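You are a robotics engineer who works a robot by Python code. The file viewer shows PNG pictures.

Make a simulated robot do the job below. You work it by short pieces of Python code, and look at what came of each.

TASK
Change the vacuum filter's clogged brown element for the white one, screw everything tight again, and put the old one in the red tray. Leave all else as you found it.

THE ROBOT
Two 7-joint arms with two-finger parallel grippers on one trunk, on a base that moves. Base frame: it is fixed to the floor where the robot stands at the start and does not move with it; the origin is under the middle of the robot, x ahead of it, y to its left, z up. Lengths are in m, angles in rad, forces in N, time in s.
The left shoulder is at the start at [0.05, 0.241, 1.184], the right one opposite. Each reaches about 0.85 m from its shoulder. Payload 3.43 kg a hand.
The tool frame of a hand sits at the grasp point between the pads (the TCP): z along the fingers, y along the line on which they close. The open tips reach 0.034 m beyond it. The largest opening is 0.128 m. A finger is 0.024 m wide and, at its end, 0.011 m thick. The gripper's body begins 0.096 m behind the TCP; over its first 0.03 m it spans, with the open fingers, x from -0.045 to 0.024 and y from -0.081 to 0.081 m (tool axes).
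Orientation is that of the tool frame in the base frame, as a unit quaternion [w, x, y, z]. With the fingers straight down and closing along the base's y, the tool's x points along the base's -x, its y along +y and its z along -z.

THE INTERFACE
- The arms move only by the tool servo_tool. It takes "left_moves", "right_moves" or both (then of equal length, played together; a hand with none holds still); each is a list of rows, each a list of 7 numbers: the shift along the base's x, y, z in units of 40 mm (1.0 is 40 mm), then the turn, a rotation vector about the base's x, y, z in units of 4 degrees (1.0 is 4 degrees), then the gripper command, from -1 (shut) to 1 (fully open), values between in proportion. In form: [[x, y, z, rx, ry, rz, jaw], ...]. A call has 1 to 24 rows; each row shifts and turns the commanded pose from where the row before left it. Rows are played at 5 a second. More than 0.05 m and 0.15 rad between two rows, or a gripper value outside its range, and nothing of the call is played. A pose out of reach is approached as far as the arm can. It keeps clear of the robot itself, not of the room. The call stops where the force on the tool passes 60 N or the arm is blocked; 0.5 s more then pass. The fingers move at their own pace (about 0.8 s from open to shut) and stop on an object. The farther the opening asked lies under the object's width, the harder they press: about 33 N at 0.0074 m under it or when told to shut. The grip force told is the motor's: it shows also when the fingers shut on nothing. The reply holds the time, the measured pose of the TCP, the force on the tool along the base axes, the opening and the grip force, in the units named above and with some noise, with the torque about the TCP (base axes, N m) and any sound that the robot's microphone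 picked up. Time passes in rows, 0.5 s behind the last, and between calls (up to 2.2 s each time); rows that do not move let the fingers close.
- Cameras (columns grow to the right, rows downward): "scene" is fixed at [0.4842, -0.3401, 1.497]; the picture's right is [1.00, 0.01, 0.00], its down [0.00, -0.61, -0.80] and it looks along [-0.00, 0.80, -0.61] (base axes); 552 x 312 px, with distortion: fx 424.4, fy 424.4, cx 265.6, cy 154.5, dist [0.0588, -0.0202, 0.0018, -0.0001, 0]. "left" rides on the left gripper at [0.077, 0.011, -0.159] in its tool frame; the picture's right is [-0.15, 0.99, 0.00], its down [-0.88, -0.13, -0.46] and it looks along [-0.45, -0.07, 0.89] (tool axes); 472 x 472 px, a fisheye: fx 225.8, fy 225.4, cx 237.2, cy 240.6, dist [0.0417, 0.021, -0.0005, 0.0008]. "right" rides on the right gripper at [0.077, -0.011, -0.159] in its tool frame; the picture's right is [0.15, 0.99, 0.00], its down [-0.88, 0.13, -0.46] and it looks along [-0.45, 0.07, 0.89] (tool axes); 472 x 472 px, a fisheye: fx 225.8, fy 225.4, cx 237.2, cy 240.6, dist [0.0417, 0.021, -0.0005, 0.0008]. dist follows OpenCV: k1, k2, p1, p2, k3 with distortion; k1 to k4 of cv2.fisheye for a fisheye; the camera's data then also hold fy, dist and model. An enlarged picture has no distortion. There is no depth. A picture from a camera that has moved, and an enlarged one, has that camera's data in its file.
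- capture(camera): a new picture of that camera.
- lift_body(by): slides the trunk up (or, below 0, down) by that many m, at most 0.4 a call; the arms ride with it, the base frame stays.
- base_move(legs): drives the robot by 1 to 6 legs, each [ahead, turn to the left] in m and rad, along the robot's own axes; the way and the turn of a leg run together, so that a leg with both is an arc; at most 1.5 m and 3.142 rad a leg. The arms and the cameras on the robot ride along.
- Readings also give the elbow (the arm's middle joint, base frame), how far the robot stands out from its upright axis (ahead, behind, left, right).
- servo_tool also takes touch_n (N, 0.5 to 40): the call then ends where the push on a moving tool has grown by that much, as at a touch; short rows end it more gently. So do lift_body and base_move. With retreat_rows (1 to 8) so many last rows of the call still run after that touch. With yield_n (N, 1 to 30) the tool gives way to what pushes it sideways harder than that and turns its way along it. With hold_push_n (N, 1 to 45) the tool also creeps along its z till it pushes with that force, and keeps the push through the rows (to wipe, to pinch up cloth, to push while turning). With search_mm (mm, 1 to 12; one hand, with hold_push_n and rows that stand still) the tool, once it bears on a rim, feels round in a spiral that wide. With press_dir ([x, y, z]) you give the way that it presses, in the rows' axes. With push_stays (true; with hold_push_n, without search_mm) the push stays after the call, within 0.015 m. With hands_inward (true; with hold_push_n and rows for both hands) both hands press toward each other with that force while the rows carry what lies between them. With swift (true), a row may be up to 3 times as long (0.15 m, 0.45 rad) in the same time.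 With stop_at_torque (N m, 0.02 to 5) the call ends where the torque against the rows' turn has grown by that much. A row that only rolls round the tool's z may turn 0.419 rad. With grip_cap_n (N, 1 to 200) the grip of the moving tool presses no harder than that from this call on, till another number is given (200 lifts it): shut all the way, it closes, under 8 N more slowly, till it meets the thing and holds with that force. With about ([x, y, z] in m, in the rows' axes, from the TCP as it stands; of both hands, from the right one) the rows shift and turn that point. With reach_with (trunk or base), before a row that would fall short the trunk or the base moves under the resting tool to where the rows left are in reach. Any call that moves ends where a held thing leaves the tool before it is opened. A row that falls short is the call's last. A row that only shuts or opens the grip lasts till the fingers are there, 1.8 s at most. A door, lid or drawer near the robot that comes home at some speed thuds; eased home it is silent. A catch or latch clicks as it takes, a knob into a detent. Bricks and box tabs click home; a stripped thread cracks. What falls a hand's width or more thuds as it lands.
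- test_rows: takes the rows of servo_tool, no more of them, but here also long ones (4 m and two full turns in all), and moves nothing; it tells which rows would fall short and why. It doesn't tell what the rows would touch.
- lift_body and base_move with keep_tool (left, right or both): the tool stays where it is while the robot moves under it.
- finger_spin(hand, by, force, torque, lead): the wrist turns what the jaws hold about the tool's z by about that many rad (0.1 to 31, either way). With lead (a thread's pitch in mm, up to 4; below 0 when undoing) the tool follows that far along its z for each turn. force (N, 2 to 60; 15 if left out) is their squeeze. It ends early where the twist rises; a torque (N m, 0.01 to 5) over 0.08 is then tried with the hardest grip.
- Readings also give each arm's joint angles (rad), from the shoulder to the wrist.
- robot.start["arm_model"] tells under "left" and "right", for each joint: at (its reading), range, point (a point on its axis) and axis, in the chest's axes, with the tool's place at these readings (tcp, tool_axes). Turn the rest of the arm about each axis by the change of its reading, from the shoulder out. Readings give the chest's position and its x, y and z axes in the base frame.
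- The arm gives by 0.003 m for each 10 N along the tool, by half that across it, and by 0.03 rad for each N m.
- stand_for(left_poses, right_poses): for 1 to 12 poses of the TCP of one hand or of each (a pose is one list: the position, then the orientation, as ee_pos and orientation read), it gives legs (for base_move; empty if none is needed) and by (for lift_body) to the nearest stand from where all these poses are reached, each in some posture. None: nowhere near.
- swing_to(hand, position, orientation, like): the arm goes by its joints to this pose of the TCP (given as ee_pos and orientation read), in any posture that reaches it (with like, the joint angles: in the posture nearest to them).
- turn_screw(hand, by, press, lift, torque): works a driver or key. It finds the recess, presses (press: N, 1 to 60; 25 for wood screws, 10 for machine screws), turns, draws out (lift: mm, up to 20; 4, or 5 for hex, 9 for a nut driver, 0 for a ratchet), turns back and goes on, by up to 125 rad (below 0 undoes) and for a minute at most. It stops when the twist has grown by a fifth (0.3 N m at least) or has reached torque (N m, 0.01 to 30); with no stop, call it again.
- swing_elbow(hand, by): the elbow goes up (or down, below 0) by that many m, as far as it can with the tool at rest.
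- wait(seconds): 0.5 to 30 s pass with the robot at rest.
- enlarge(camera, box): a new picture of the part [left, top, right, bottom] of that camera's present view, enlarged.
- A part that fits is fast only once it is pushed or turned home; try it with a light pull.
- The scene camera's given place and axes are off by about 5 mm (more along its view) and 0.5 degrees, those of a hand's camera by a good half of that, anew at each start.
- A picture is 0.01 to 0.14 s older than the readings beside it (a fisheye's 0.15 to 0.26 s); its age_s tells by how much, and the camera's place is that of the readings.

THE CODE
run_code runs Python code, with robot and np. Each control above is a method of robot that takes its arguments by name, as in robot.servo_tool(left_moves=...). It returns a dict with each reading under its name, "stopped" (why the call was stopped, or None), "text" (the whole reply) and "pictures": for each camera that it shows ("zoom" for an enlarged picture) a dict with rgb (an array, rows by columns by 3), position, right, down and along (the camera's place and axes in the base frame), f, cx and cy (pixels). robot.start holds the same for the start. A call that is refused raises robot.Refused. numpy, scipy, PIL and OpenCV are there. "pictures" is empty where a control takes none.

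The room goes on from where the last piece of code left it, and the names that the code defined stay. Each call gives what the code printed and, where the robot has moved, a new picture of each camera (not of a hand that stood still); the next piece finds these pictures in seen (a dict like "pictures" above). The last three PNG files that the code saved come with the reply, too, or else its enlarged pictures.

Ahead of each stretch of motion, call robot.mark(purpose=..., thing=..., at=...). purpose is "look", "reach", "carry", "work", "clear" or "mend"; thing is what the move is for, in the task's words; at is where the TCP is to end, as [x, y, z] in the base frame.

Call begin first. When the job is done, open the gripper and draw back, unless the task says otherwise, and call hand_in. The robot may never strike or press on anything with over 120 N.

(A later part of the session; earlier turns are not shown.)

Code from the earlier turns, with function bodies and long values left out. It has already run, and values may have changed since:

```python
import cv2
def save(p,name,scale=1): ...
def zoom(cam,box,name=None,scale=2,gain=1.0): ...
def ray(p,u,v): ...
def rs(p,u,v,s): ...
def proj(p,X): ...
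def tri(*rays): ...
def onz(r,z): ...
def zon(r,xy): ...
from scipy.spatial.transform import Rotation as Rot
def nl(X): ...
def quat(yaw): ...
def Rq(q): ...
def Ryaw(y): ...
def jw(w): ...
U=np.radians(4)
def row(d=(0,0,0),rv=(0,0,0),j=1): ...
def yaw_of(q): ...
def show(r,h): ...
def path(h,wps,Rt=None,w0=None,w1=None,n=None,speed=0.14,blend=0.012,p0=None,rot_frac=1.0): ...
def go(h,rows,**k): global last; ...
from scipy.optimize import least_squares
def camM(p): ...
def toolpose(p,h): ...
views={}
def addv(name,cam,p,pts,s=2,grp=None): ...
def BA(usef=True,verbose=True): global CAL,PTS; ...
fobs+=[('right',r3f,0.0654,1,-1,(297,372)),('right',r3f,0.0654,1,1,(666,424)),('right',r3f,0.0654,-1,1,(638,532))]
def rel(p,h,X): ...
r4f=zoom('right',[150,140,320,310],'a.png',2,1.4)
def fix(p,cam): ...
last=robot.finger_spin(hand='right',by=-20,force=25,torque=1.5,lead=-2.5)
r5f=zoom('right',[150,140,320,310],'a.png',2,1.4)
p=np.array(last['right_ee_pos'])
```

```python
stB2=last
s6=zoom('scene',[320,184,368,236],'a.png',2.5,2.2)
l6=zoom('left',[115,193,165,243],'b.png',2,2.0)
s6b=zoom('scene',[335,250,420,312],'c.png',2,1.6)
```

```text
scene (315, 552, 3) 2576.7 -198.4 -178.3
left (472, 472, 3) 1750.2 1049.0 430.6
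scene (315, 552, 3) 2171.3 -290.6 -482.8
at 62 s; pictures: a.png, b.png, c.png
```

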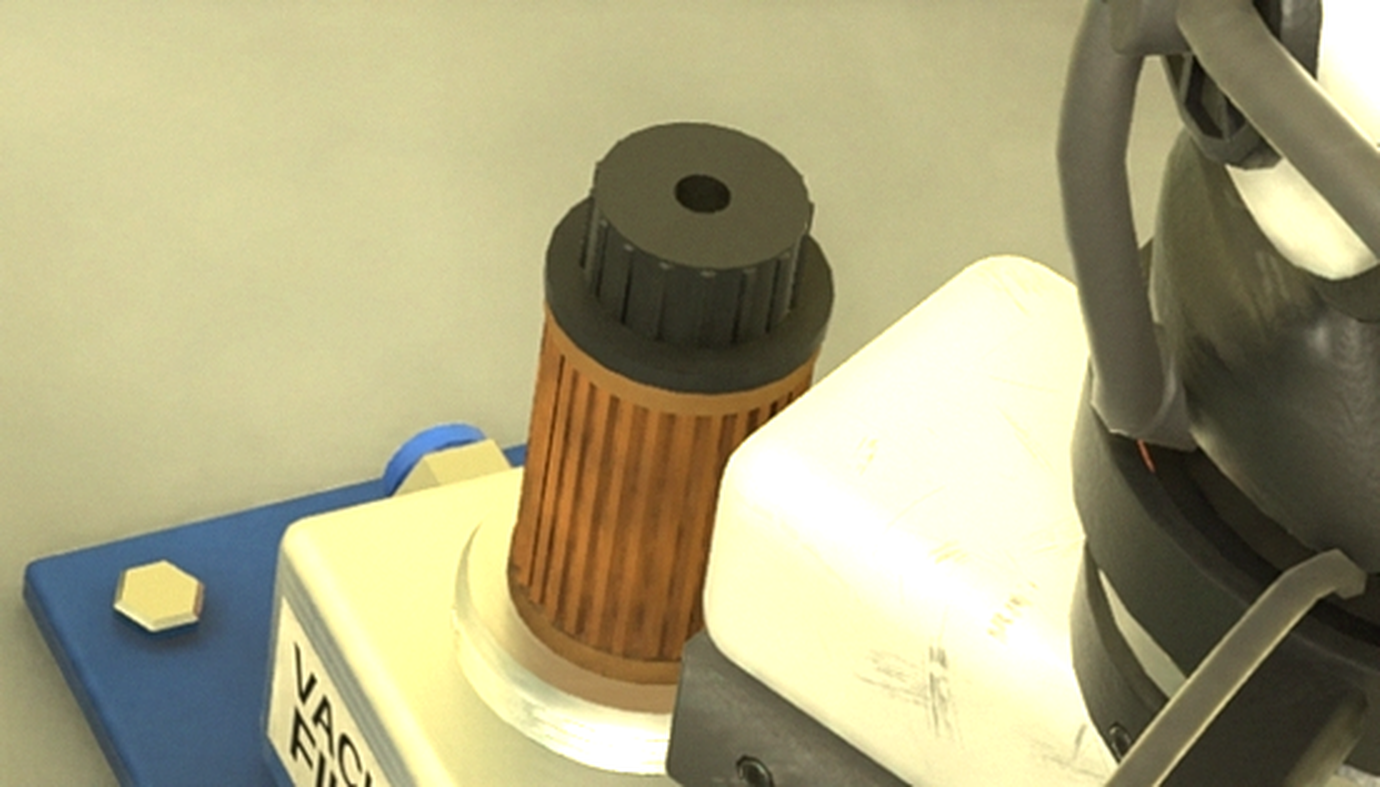

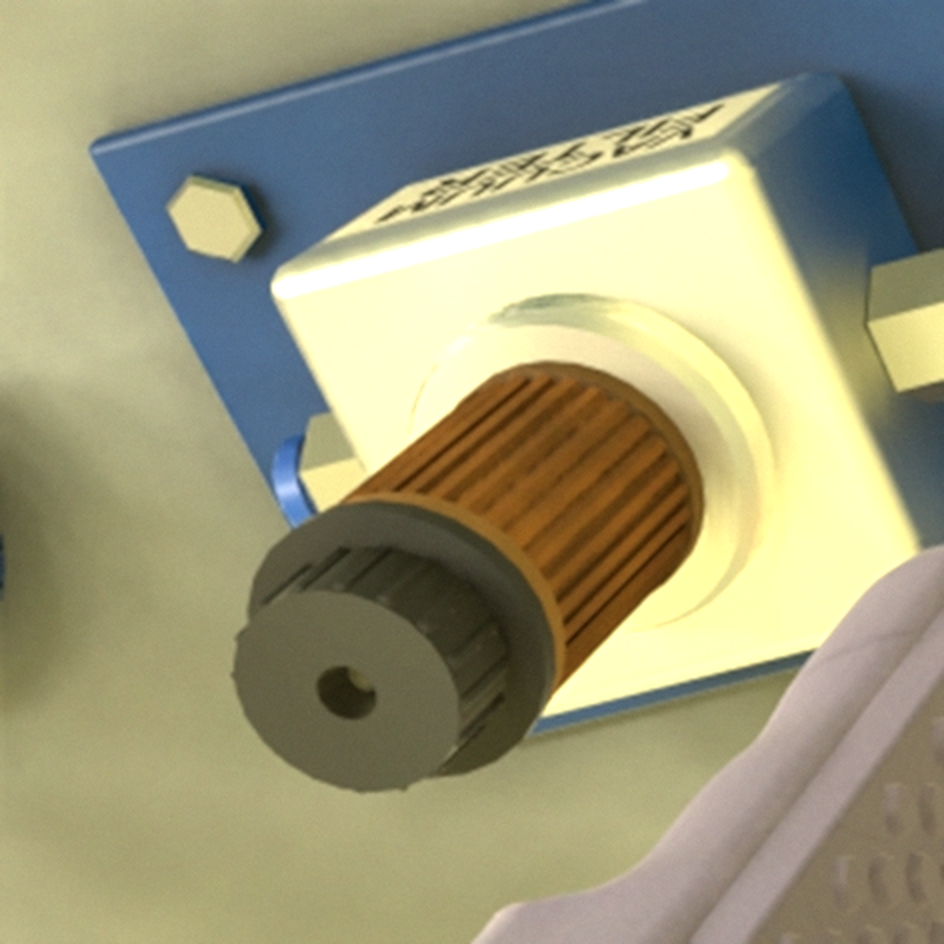

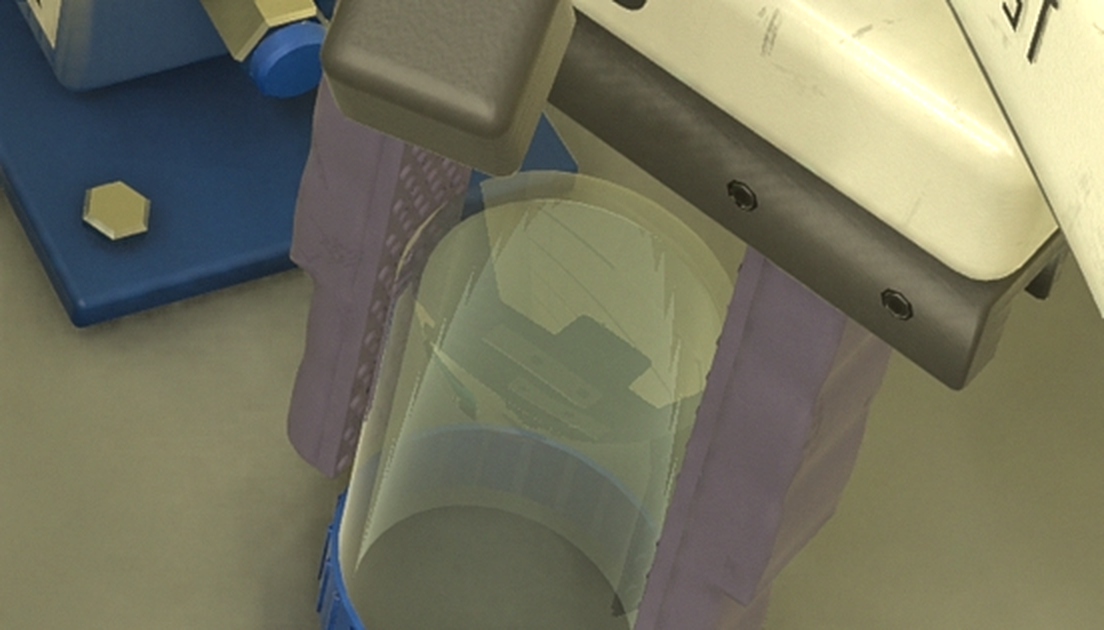

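```python
robot.mark(purpose='clear',thing="vacuum filter's bowl",at=[0.660,0.068,0.99])
go('right',[row(j=jw(0.072))])
stB3=last
r6g=zoom('right',[150,140,320,310],'c.png',2,1.4)
robot.mark(purpose='reach',thing="nut on the brown element",at=[0.624,0.2127,1.001])
p=np.array(last['right_ee_pos'])
rows=path('right',[[p[0],p[1],1.0],[0.648,0.12,1.035],[0.628,0.2,1.035],[0.624,0.2127,1.018]],None,0.072,0.072,n=13)
# turn and narrow only once the tips are above the bowl
wts=np.array([0,0,0,0,.5,1,1.2,1.2,1.2,1.2,1.2,1,.6]);wts/=wts.sum()
dy=-0.4-yaw_of(last['right_orientation'])
for i,rw in enumerate(rows):
    rw[5]=dy*wts[i]/U
    rw[6]=jw(np.interp(i,[5,10],[0.072,0.04]))
print(np.round(p+np.cumsum(np.array(rows)[:,:3],0)*0.04,3),np.abs(dy*wts).max())
wts=np.array([0,0,0,.3,.8,1.1,1.2,1.2,1.2,1.2,1.2,1,.6]);wts/=wts.sum()
for i,rw in enumerate(rows): rw[5]=dy*wts[i]/U
go('right',rows)
st7=last
r7f=zoom('right',[168,118,304,254],'a.png',2,1.4)
l7=zoom('left',[105,190,175,260],'b.png',2,1.6)
```

```text
right t 62.5 pos [0.6598, 0.0703, 0.9068] yaw 0.749 z [ 4.5e-03 -4.0e-04 -1.0e+00] F [0.4, 0.5, 0.4] T [0.01, 0.0, -0.01] w 0.072 gf 0.0 stop None
   q [1.494, 0.353, -1.62, 1.817, -1.663, 1.515, -2.227] elbow [0.6647, -0.2308, 1.1594] {'left_mean force': [0.19, -0.08, -0.24], 'right_mean force': [-0.22, -0.06, 0.12], "right joints allow a turn about the tool's z of": [5.236, -0.698]}
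right (472, 472, 3) 565.2 242.5 282.3
[[0.66  0.07  0.915]
 [0.66  0.07  0.929]
 [0.66  0.07  0.948]
 [0.66  0.07  0.971]
 [0.659 0.073 0.995]
 [0.655 0.089 1.013]
 [0.65  0.111 1.028]
 [0.644 0.135 1.035]
 [0.638 0.159 1.035]
 [0.633 0.181 1.035]
 [0.628 0.198 1.032]
 [0.626 0.208 1.024]
 [0.624 0.213 1.018]] 0.1515332930699875
right t 65.6 pos [0.6243, 0.2125, 1.0183] yaw -0.397 z [ 0.0012 -0.0043 -1.    ] F [0.0, -0.5, 0.4] T [0.0, 0.01, -0.02] w 0.04 gf 0.1 stop None
   q [1.721, -0.127, -1.515, 1.37, -1.431, 1.642, -1.045] elbow [0.6447, -0.0858, 1.2301] {"right joints allow a turn about the tool's z of": [4.189, -1.92]}
right (472, 472, 3) 696.1 240.3 427.9
left (472, 472, 3) 1248.7 824.1 334.2
at 66 s; pictures: scene, right, c.png, a.png, b.png
```

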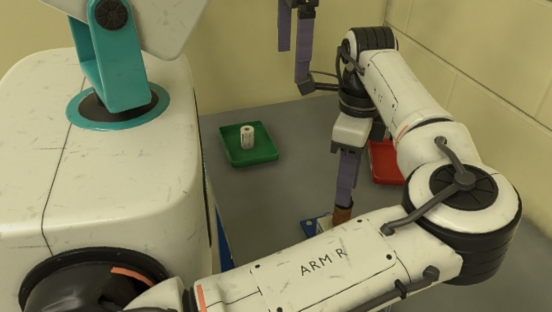

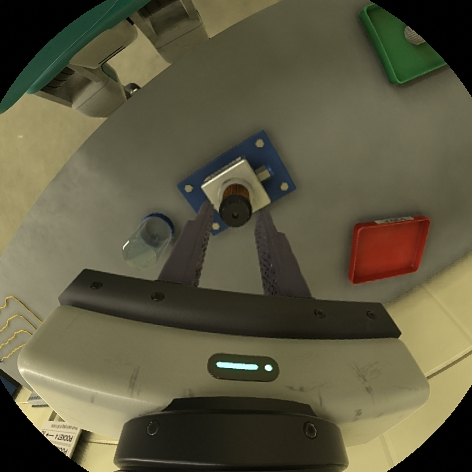

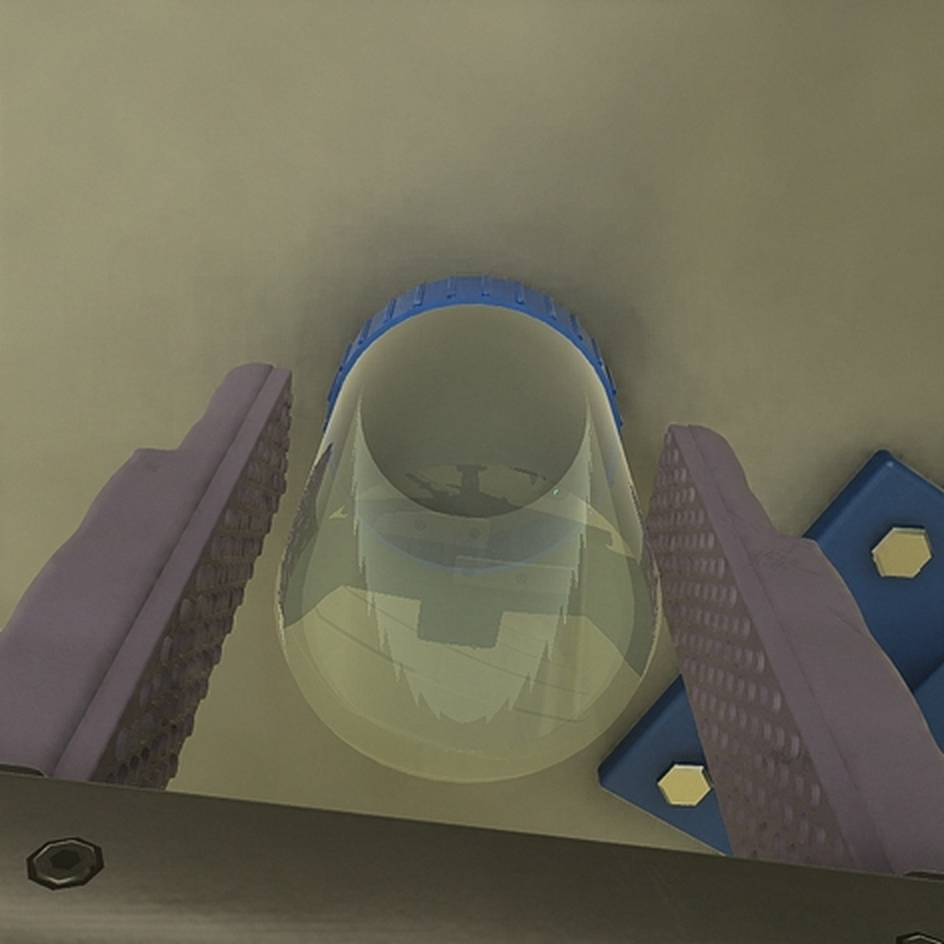

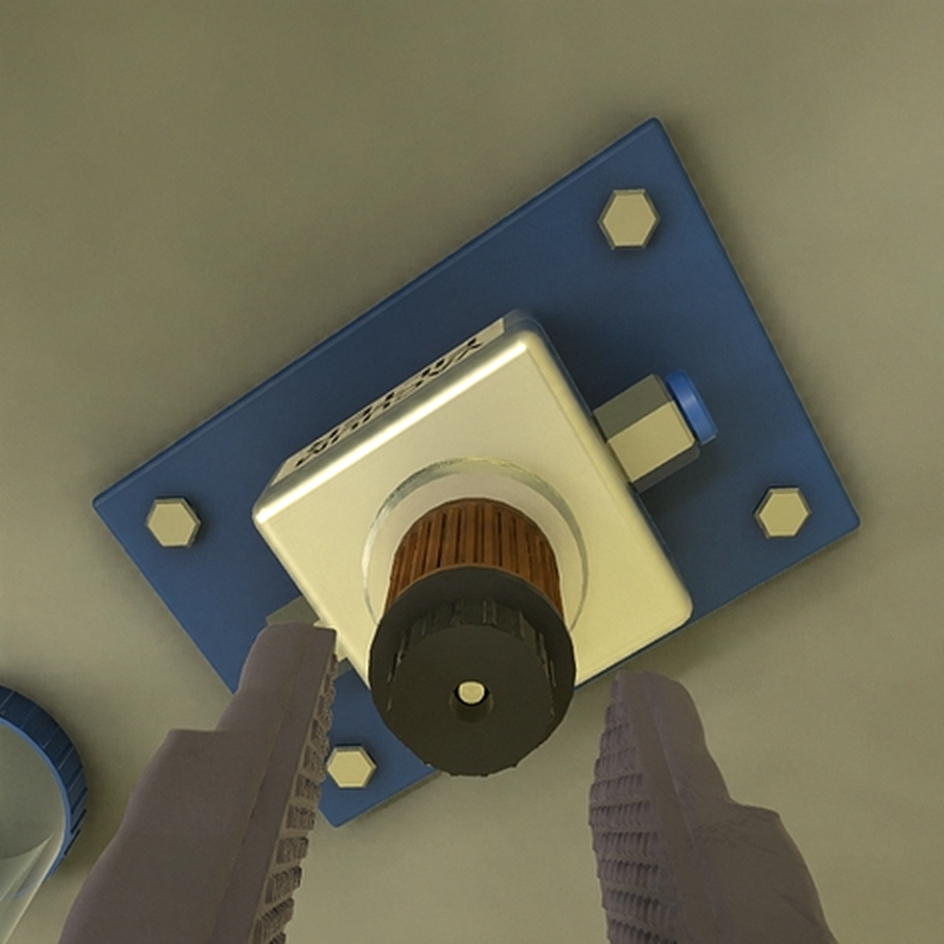

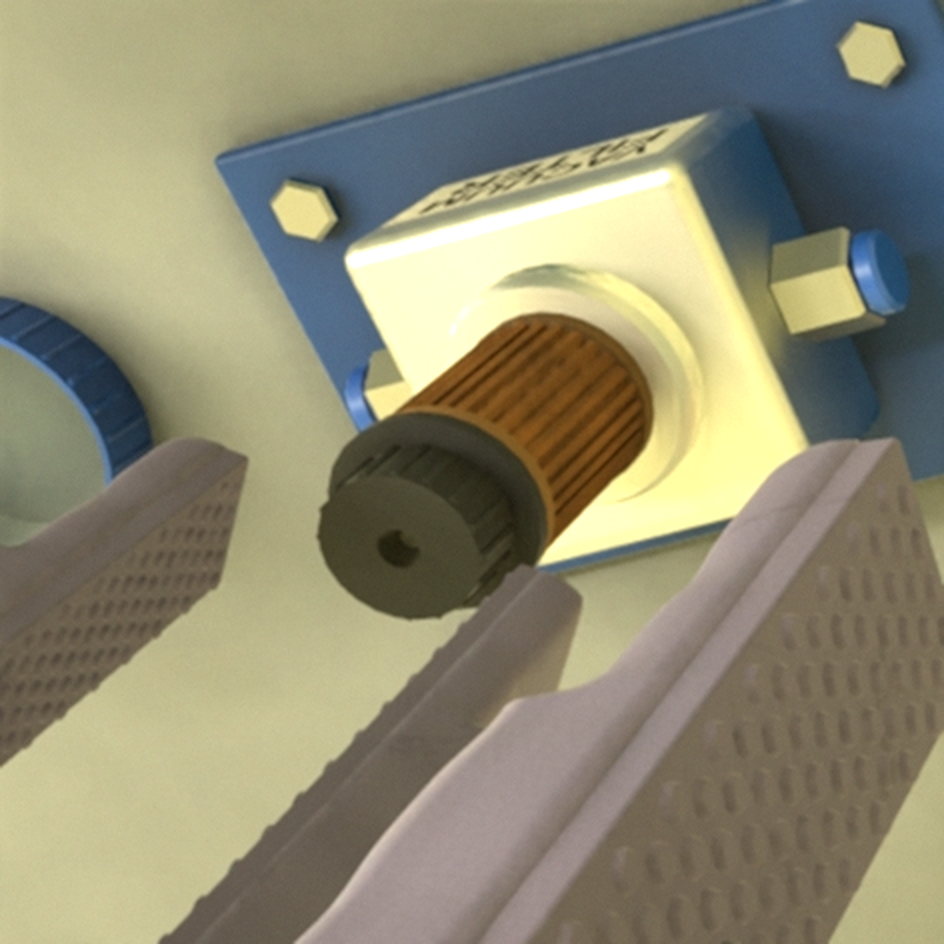

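```python
s7=zoom('scene',[320,176,368,228],'a.png',2.5,2.2)
addv('r7f','right',r7f,dict(A=(629.5,217.5),B=(173,523),C=(350,768),D=(782.5,513),T=(471,692),N=(470.5,702.5),F1=(336,630),F2=(619,671),F3=(326,778)),2,'r7')
addv('l7','left',l7,dict(A=(869.5,54),B=(303.5,210),N=(398.5,548),F1=(248,457),F2=(524,564),F3=(220,585)),2,'l7')
addv('r6g','right',r6g,dict(B=(903,552),C=(685,786)),2,'r6')
addv('s6','scene',s6,dict(A=(158,595),N=(702,193.5)),2.5,'s')
import inspect
def BA(usef=True,verbose=True):
    global CAL,PTS,GRP,FG
    names=sorted({k for v in views.values() for k in v[2]}); grps=sorted({v[3] for v in views.values()}); cams=['scene','left','right']
    X0=[tri(*[ray(v[1],*v[2][k]) for v in views.values() if k in v[2]])[0] for k in names]
    def un(x):
        i=3*len(names); return dict(zip(names,x[:i].reshape(-1,3))),dict(zip(cams,x[i:i+18].reshape(3,6))),dict(zip(grps,x[i+18:-3].reshape(-1,6))),x[-3:]
    def pr(p,c,X):
        q=cv2.Rodrigues(c[3:].copy())[0].T@(camM(p).T@(X-p['position'])-c[:3]); return q[:2]/q[2]*p['f']+[p['cx'],p['cy']]
    def res(x):
        P,C,G,fg=un(x); r=[]
        for cam,p,pts,g in views.values():
            for k,uv in pts.items(): r+=list((pr(p,C[cam]+G[g],P[k])-uv)/(1.2 if k[0]=='F' else 0.6))
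        for c in cams: r+=list(C[c]/(np.array([.005,.005,.008,.009,.009,.009]) if c=='scene' else np.array([.003]*3+[.005]*3)))
        for g in grps: r+=list(G[g]/np.array([.001]*3+[.0015]*3))
        r+=list(fg/0.001)
        r+=list((np.array([P[k][2] for k in 'ABC'])-P['D'][2])/0.0003)
        for h,p,w,sx,sy,uv in fobs:
            t,Rt=toolpose(p,h); X=t+Rt@[sx*(0.012+fg[0]),sy*(w/2+fg[1]),0.034+fg[2]]
            r+=list((pr(p,C[h],X)-((np.array(uv)+.5)/2-.5))/2.0)
        return np.array(r)
    x0=np.r_[np.ravel(X0),np.zeros(18+6*len(grps)+3)]
    s=least_squares(res,x0,x_scale=0.001,loss='soft_l1'); P,C,G,fg=un(s.x); CAL=C;PTS=P;GRP=G;FG=fg
    sd=np.sqrt(np.diag(np.linalg.inv(s.jac.T@s.jac))); SP=un(sd)[0]
    if verbose:
        print('cost',s.cost,len(s.fun),'max',np.abs(s.fun).max(),'fg',fg.round(4))
        for k in names: print(k,P[k].round(4),SP[k].round(4))
        for c in cams: print(c,C[c].round(4))
        print('centre',((P['A']+P['B']+P['C']+P['D'])/4).round(4))
fobs+=[('right',r7f,0.04,1,-1,(336,630)),('right',r7f,0.04,1,1,(619,671))]
BA()
def truetool(name):
    cam,p,_,g=views[name]; c=GRP[g]; M=camM(p); q=dict(p); q['position']=p['position']+M@c[:3]; q['right'],q['down'],q['along']=(M@Rot.from_rotvec(c[3:]).as_matrix()).T
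    t,Rt=toolpose(q,cam); return t,Rt
for n in('r3f','r4f','r5f','r6g','r7f'):
    t,Rt=truetool(n); print(n,t.round(4),Rt[:,2].round(4),(Rt.T@(PTS['N']-t)).round(4))
print((PTS['F2']+PTS['F3'])/2-PTS['N'])
```

```text
scene (315, 552, 3) 2576.7 -198.6 -130.0
cost 25.293824594980716 242 max 3.4578447351780697 fg [-0.0006  0.0006  0.0003]
A [0.5707 0.2588 0.8591] [0.0007 0.0006 0.0017]
B [0.6072 0.1442 0.8591] [0.0007 0.0006 0.0018]
C [0.6761 0.1662 0.8592] [0.0008 0.0006 0.0018]
D [0.6397 0.2807 0.8591] [0.0008 0.0006 0.0018]
F1 [0.6046 0.1974 0.9859] [0.0009 0.0008 0.0021]
F2 [0.6214 0.2355 0.984 ] [0.0009 0.0006 0.002 ]
F3 [0.6259 0.1894 0.9872] [0.001  0.0009 0.0022]
N [0.6235 0.2123 0.9762] [0.0007 0.0005 0.0016]
T [0.6233 0.2124 0.9724] [0.0007 0.0005 0.0017]
W [0.437  0.5357 0.9022] [0.001  0.0011 0.002 ]
scene [-0.0022  0.0013 -0.0012 -0.0041  0.0052  0.0029]
left [-0.0009 -0.002  -0.0068 -0.0022 -0.0027 -0.0036]
right [ 0.0019  0.0006 -0.0008 -0.0019  0.0012  0.0004]
centre [0.6234 0.2125 0.8591]
r3f [0.6273 0.216  0.9558] [ 1.e-04  3.e-04 -1.e+00] [ 0.0021 -0.0049 -0.0203]
r4f [0.6229 0.2126 0.9569] [ 5.e-04 -5.e-04 -1.e+00] [-0.0007 -0.0001 -0.0192]
r5f [0.6216 0.2127 0.9701] [ 6.2e-03  3.0e-04 -1.0e+00] [-0.0011 -0.0017 -0.0061]
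r6g [0.6591 0.0683 0.9069] [ 0.0045  0.0028 -0.9999] [-0.0722  0.1297 -0.069 ]
r7f [0.6236 0.212  1.0186] [-6.000e-04 -6.300e-03 -9.999e-01] [0.0003 0.0005 0.0425]
[0.00015005 0.0001736  0.00943517]
at 66 s; pictures: a.png
```

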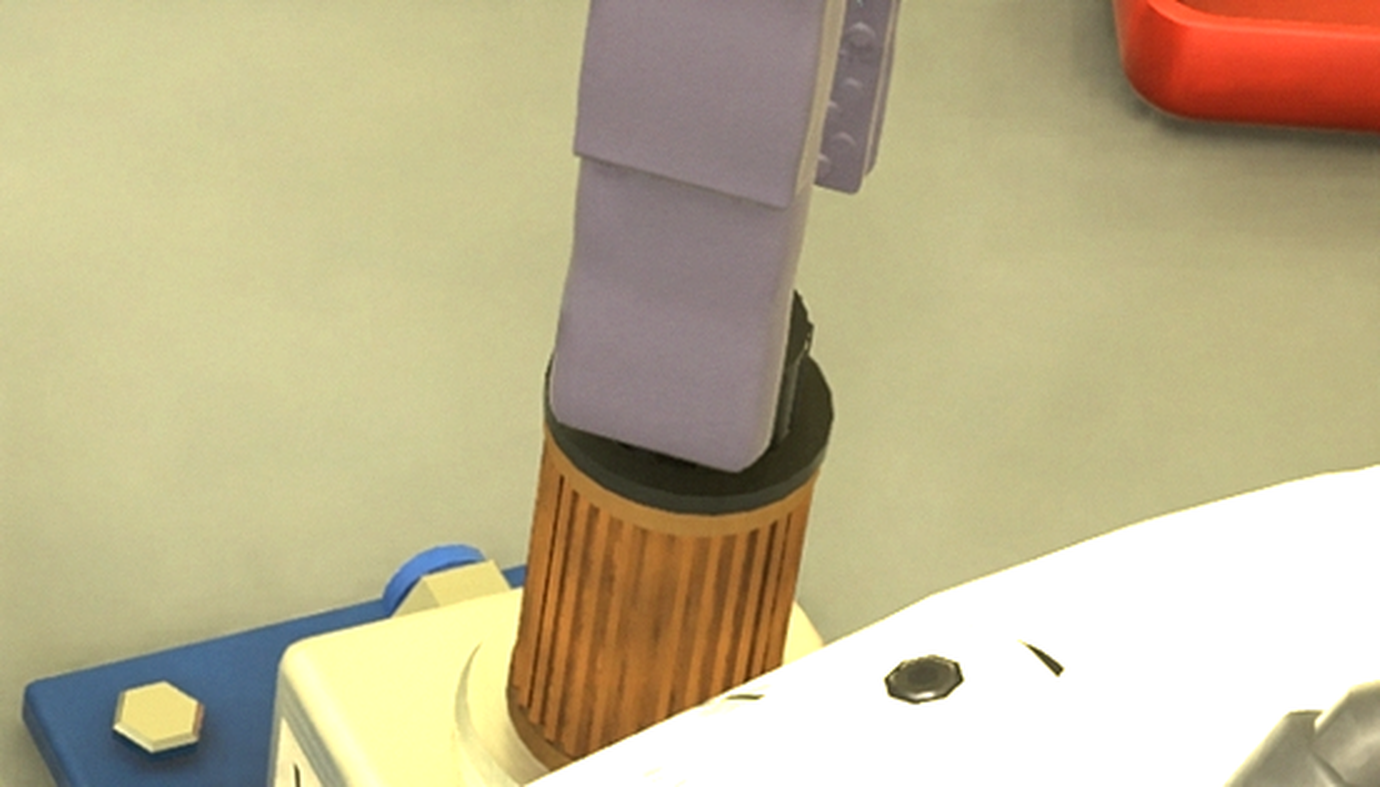

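```python
go('right',[row([0,0.0001,-0.006],j=jw(0.04)),row([0,0.0001,-0.007],j=jw(0.038)),row([0,0,-0.005],j=jw(0.036)),row(j=jw(0.03)),row(j=jw(0.024)),row(j=jw(0.02)),row(j=jw(0.02))])
stN0=last
r8f=zoom('right',[168,130,304,266],'a.png',2,1.8)
l8=zoom('left',[105,190,175,260],'b.png',2,1.6)
```

```text
right t 67.8 pos [0.6236, 0.2119, 1.0006] yaw -0.397 z [ 0.0031 -0.0047 -1.    ] F [0.5, -0.6, 0.2] T [-0.01, 0.04, 0.0] w 0.024 gf 17.7 stop None
   q [1.693, -0.127, -1.539, 1.381, -1.454, 1.614, -1.04] elbow [0.6447, -0.0863, 1.2214] {'left_mean force': [-0.06, -0.13, 0.04], 'right_mean force': [-0.24, -0.52, 0.13], "right joints allow a turn about the tool's z of": [4.189, -1.92]}
right (472, 472, 3) 708.1 240.2 386.9
left (472, 472, 3) 1248.7 824.1 334.2
at 68 s; pictures: scene, right, a.png, b.png
```

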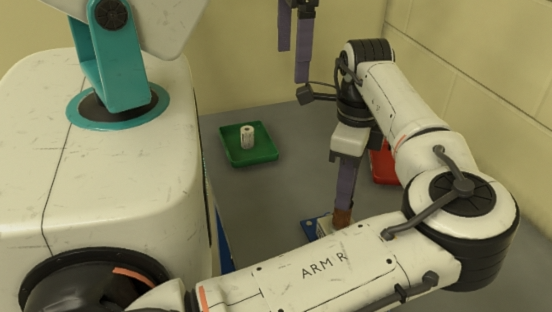

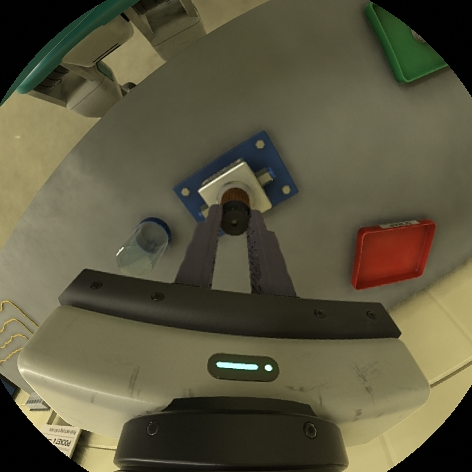

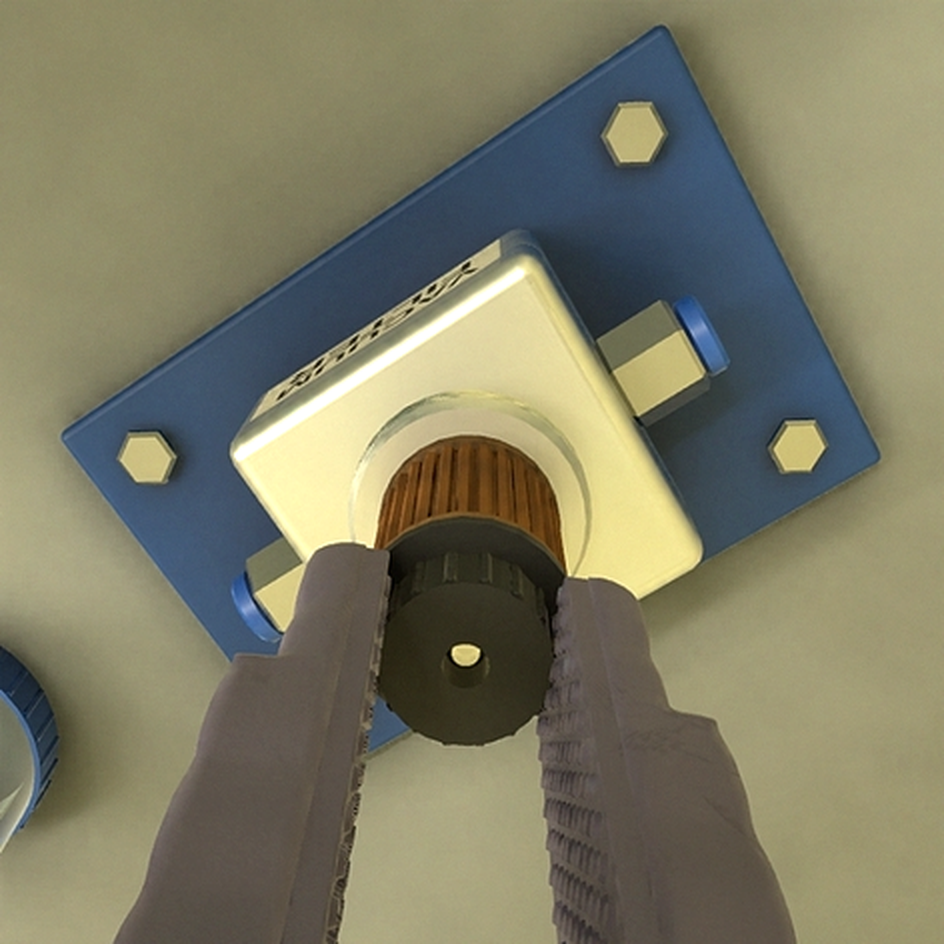

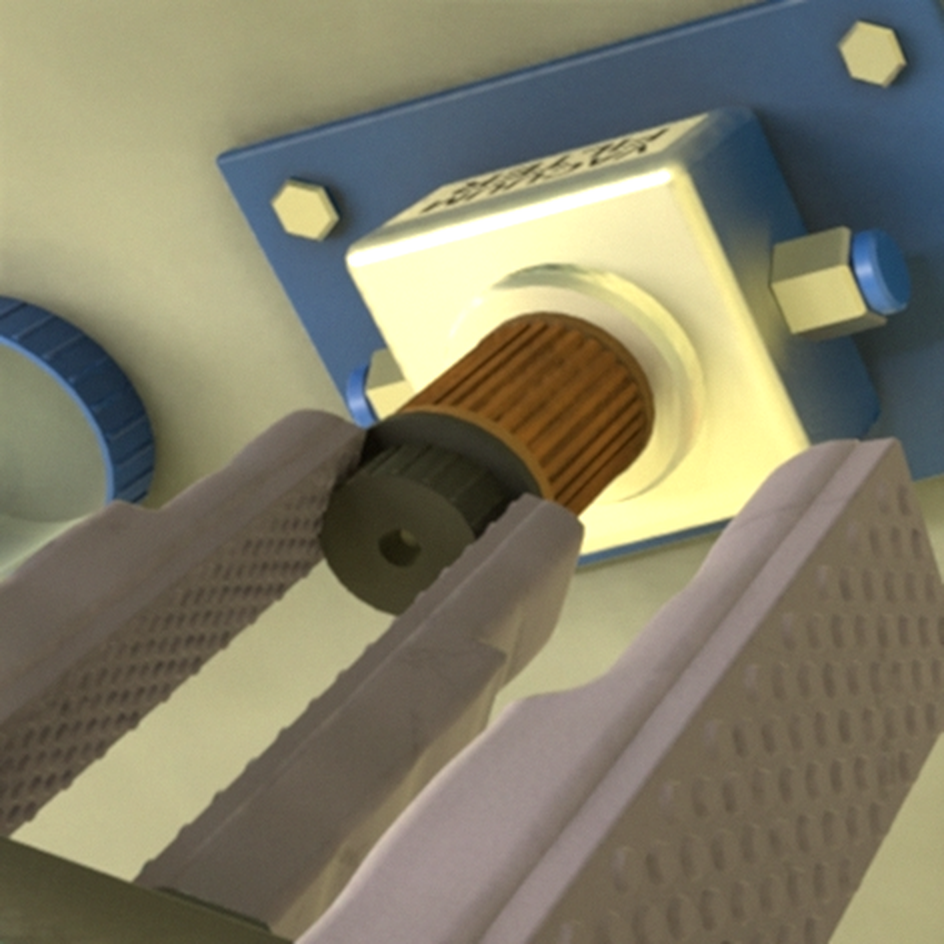

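```python
robot.mark(purpose='work',thing="nut on the brown element",at=[0.6236,0.212,1.008])
last=robot.finger_spin(hand='right',by=-9.8,force=20,torque=0.6,lead=-1.25)
show(last,'right')
r9f=zoom('right',[168,130,304,266],'a.png',2,1.8)
l9=zoom('left',[105,190,175,260],'b.png',2,1.6)
s9=zoom('scene',[320,176,368,228],'c.png',2.5,2.2)
```

```text
right t 91.5 pos [0.6231, 0.2142, 1.0043] yaw -0.016 z [ 0.01    0.0019 -0.9999] F [0.3, 0.3, 0.4] T [0.0, -0.01, -0.01] w 0.0375 gf 0.1 stop None
   q [1.684, -0.124, -1.518, 1.391, -1.477, 1.628, -1.414] elbow [0.6442, -0.0857, 1.2221] {'left_mean force': [0.27, 0.15, 0.2], 'right_mean force': [-0.23, -0.25, -2.24], 'fingers rolled': -9.809, 'strokes': 5}
right (472, 472, 3) 708.1 240.2 386.9
left (472, 472, 3) 1248.7 824.1 334.2
scene (315, 552, 3) 2576.7 -198.6 -130.0
at 92 s; pictures: scene, right, a.png, b.png, c.png
```

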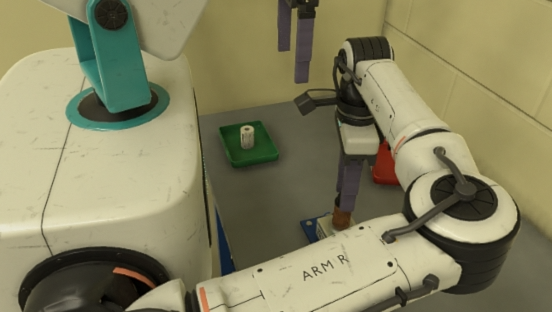

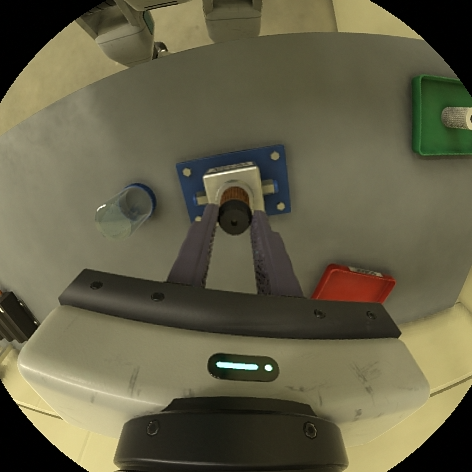

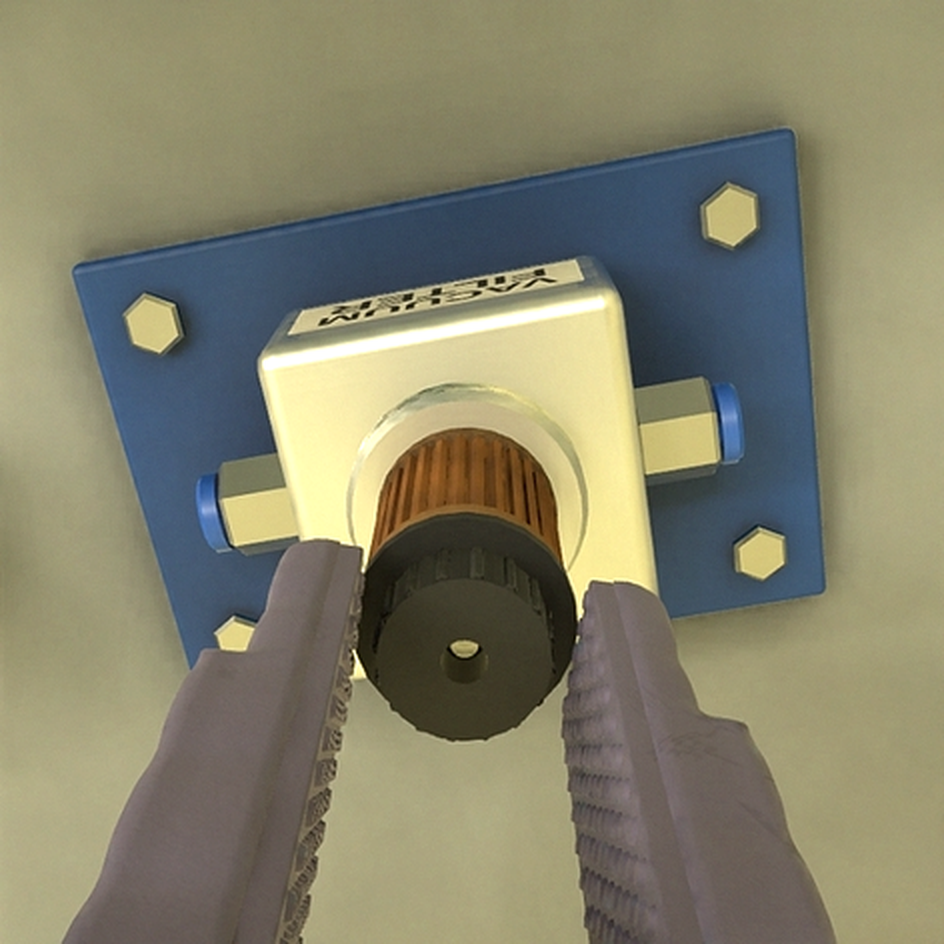

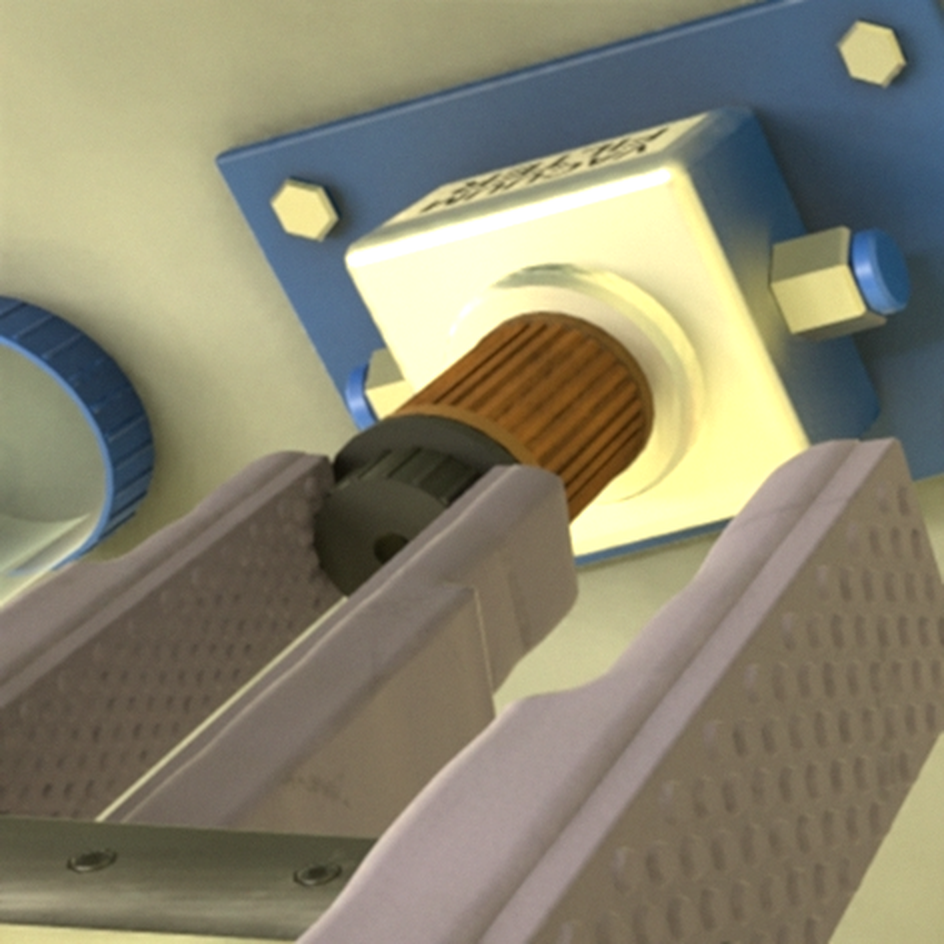

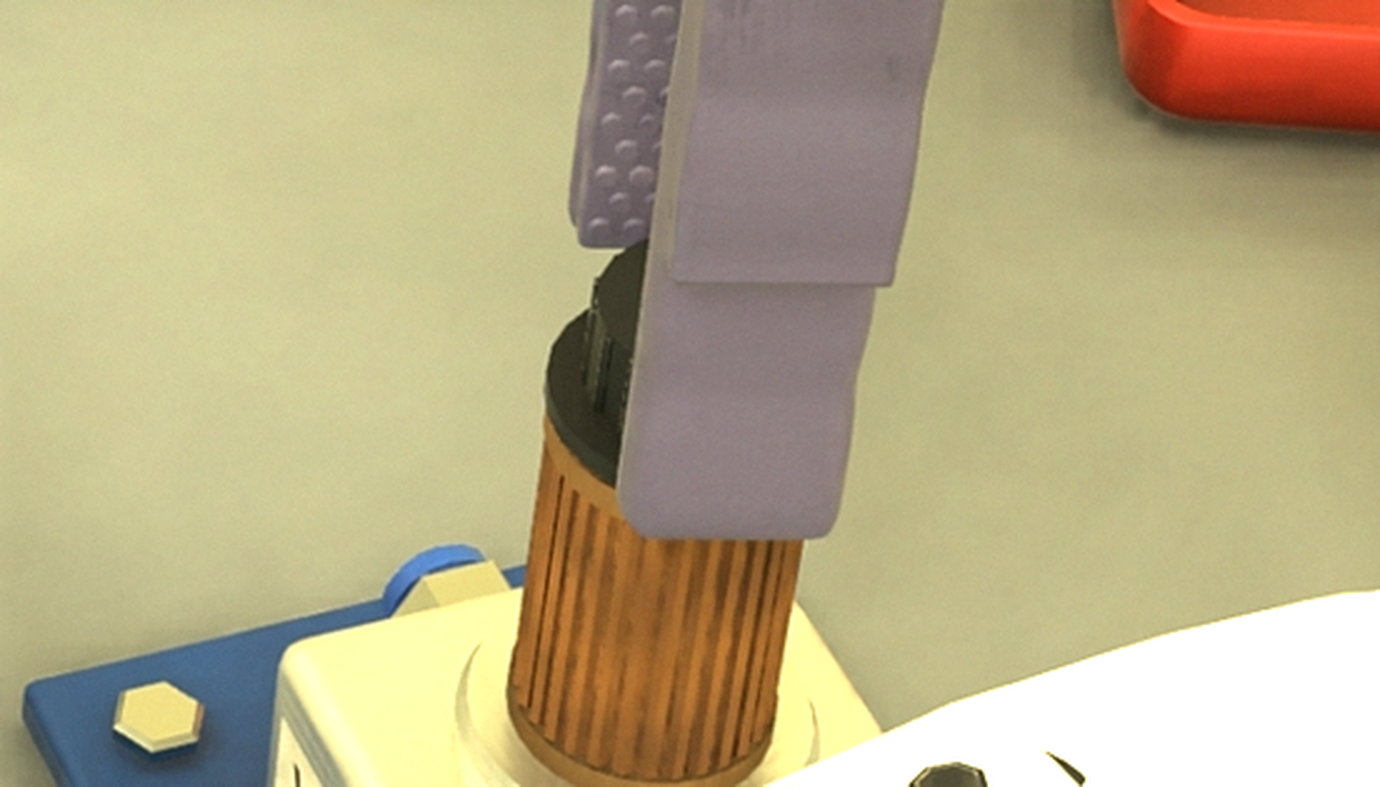

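```python
last=robot.finger_spin(hand='right',by=-21.4,force=20,torque=0.6,lead=-0.9)
show(last,'right')
r9f=zoom('right',[168,130,304,266],'a.png',2,1.8)
l9=zoom('left',[105,190,175,260],'b.png',2,1.6)
s9=zoom('scene',[320,176,368,228],'c.png',2.5,2.2)
```

```text
right t 129.7 pos [0.6238, 0.2127, 1.0108] yaw 1.215 z [-0.0074  0.0071 -0.9999] F [0.1, -0.8, -0.1] T [0.01, 0.03, -0.03] w 0.0226 gf 19.1 stop it has come off its thread and is still held
   q [1.667, -0.122, -1.473, 1.379, -1.487, 1.665, -2.653] elbow [0.645, -0.0852, 1.2154] {'fingers rolled': -16.93, 'strokes': 6}
right (472, 472, 3) 708.1 240.2 386.9
left (472, 472, 3) 1248.7 824.1 334.2
scene (315, 552, 3) 2576.7 -198.6 -130.0
at 130 s; pictures: scene, right, a.png, b.png, c.png
```

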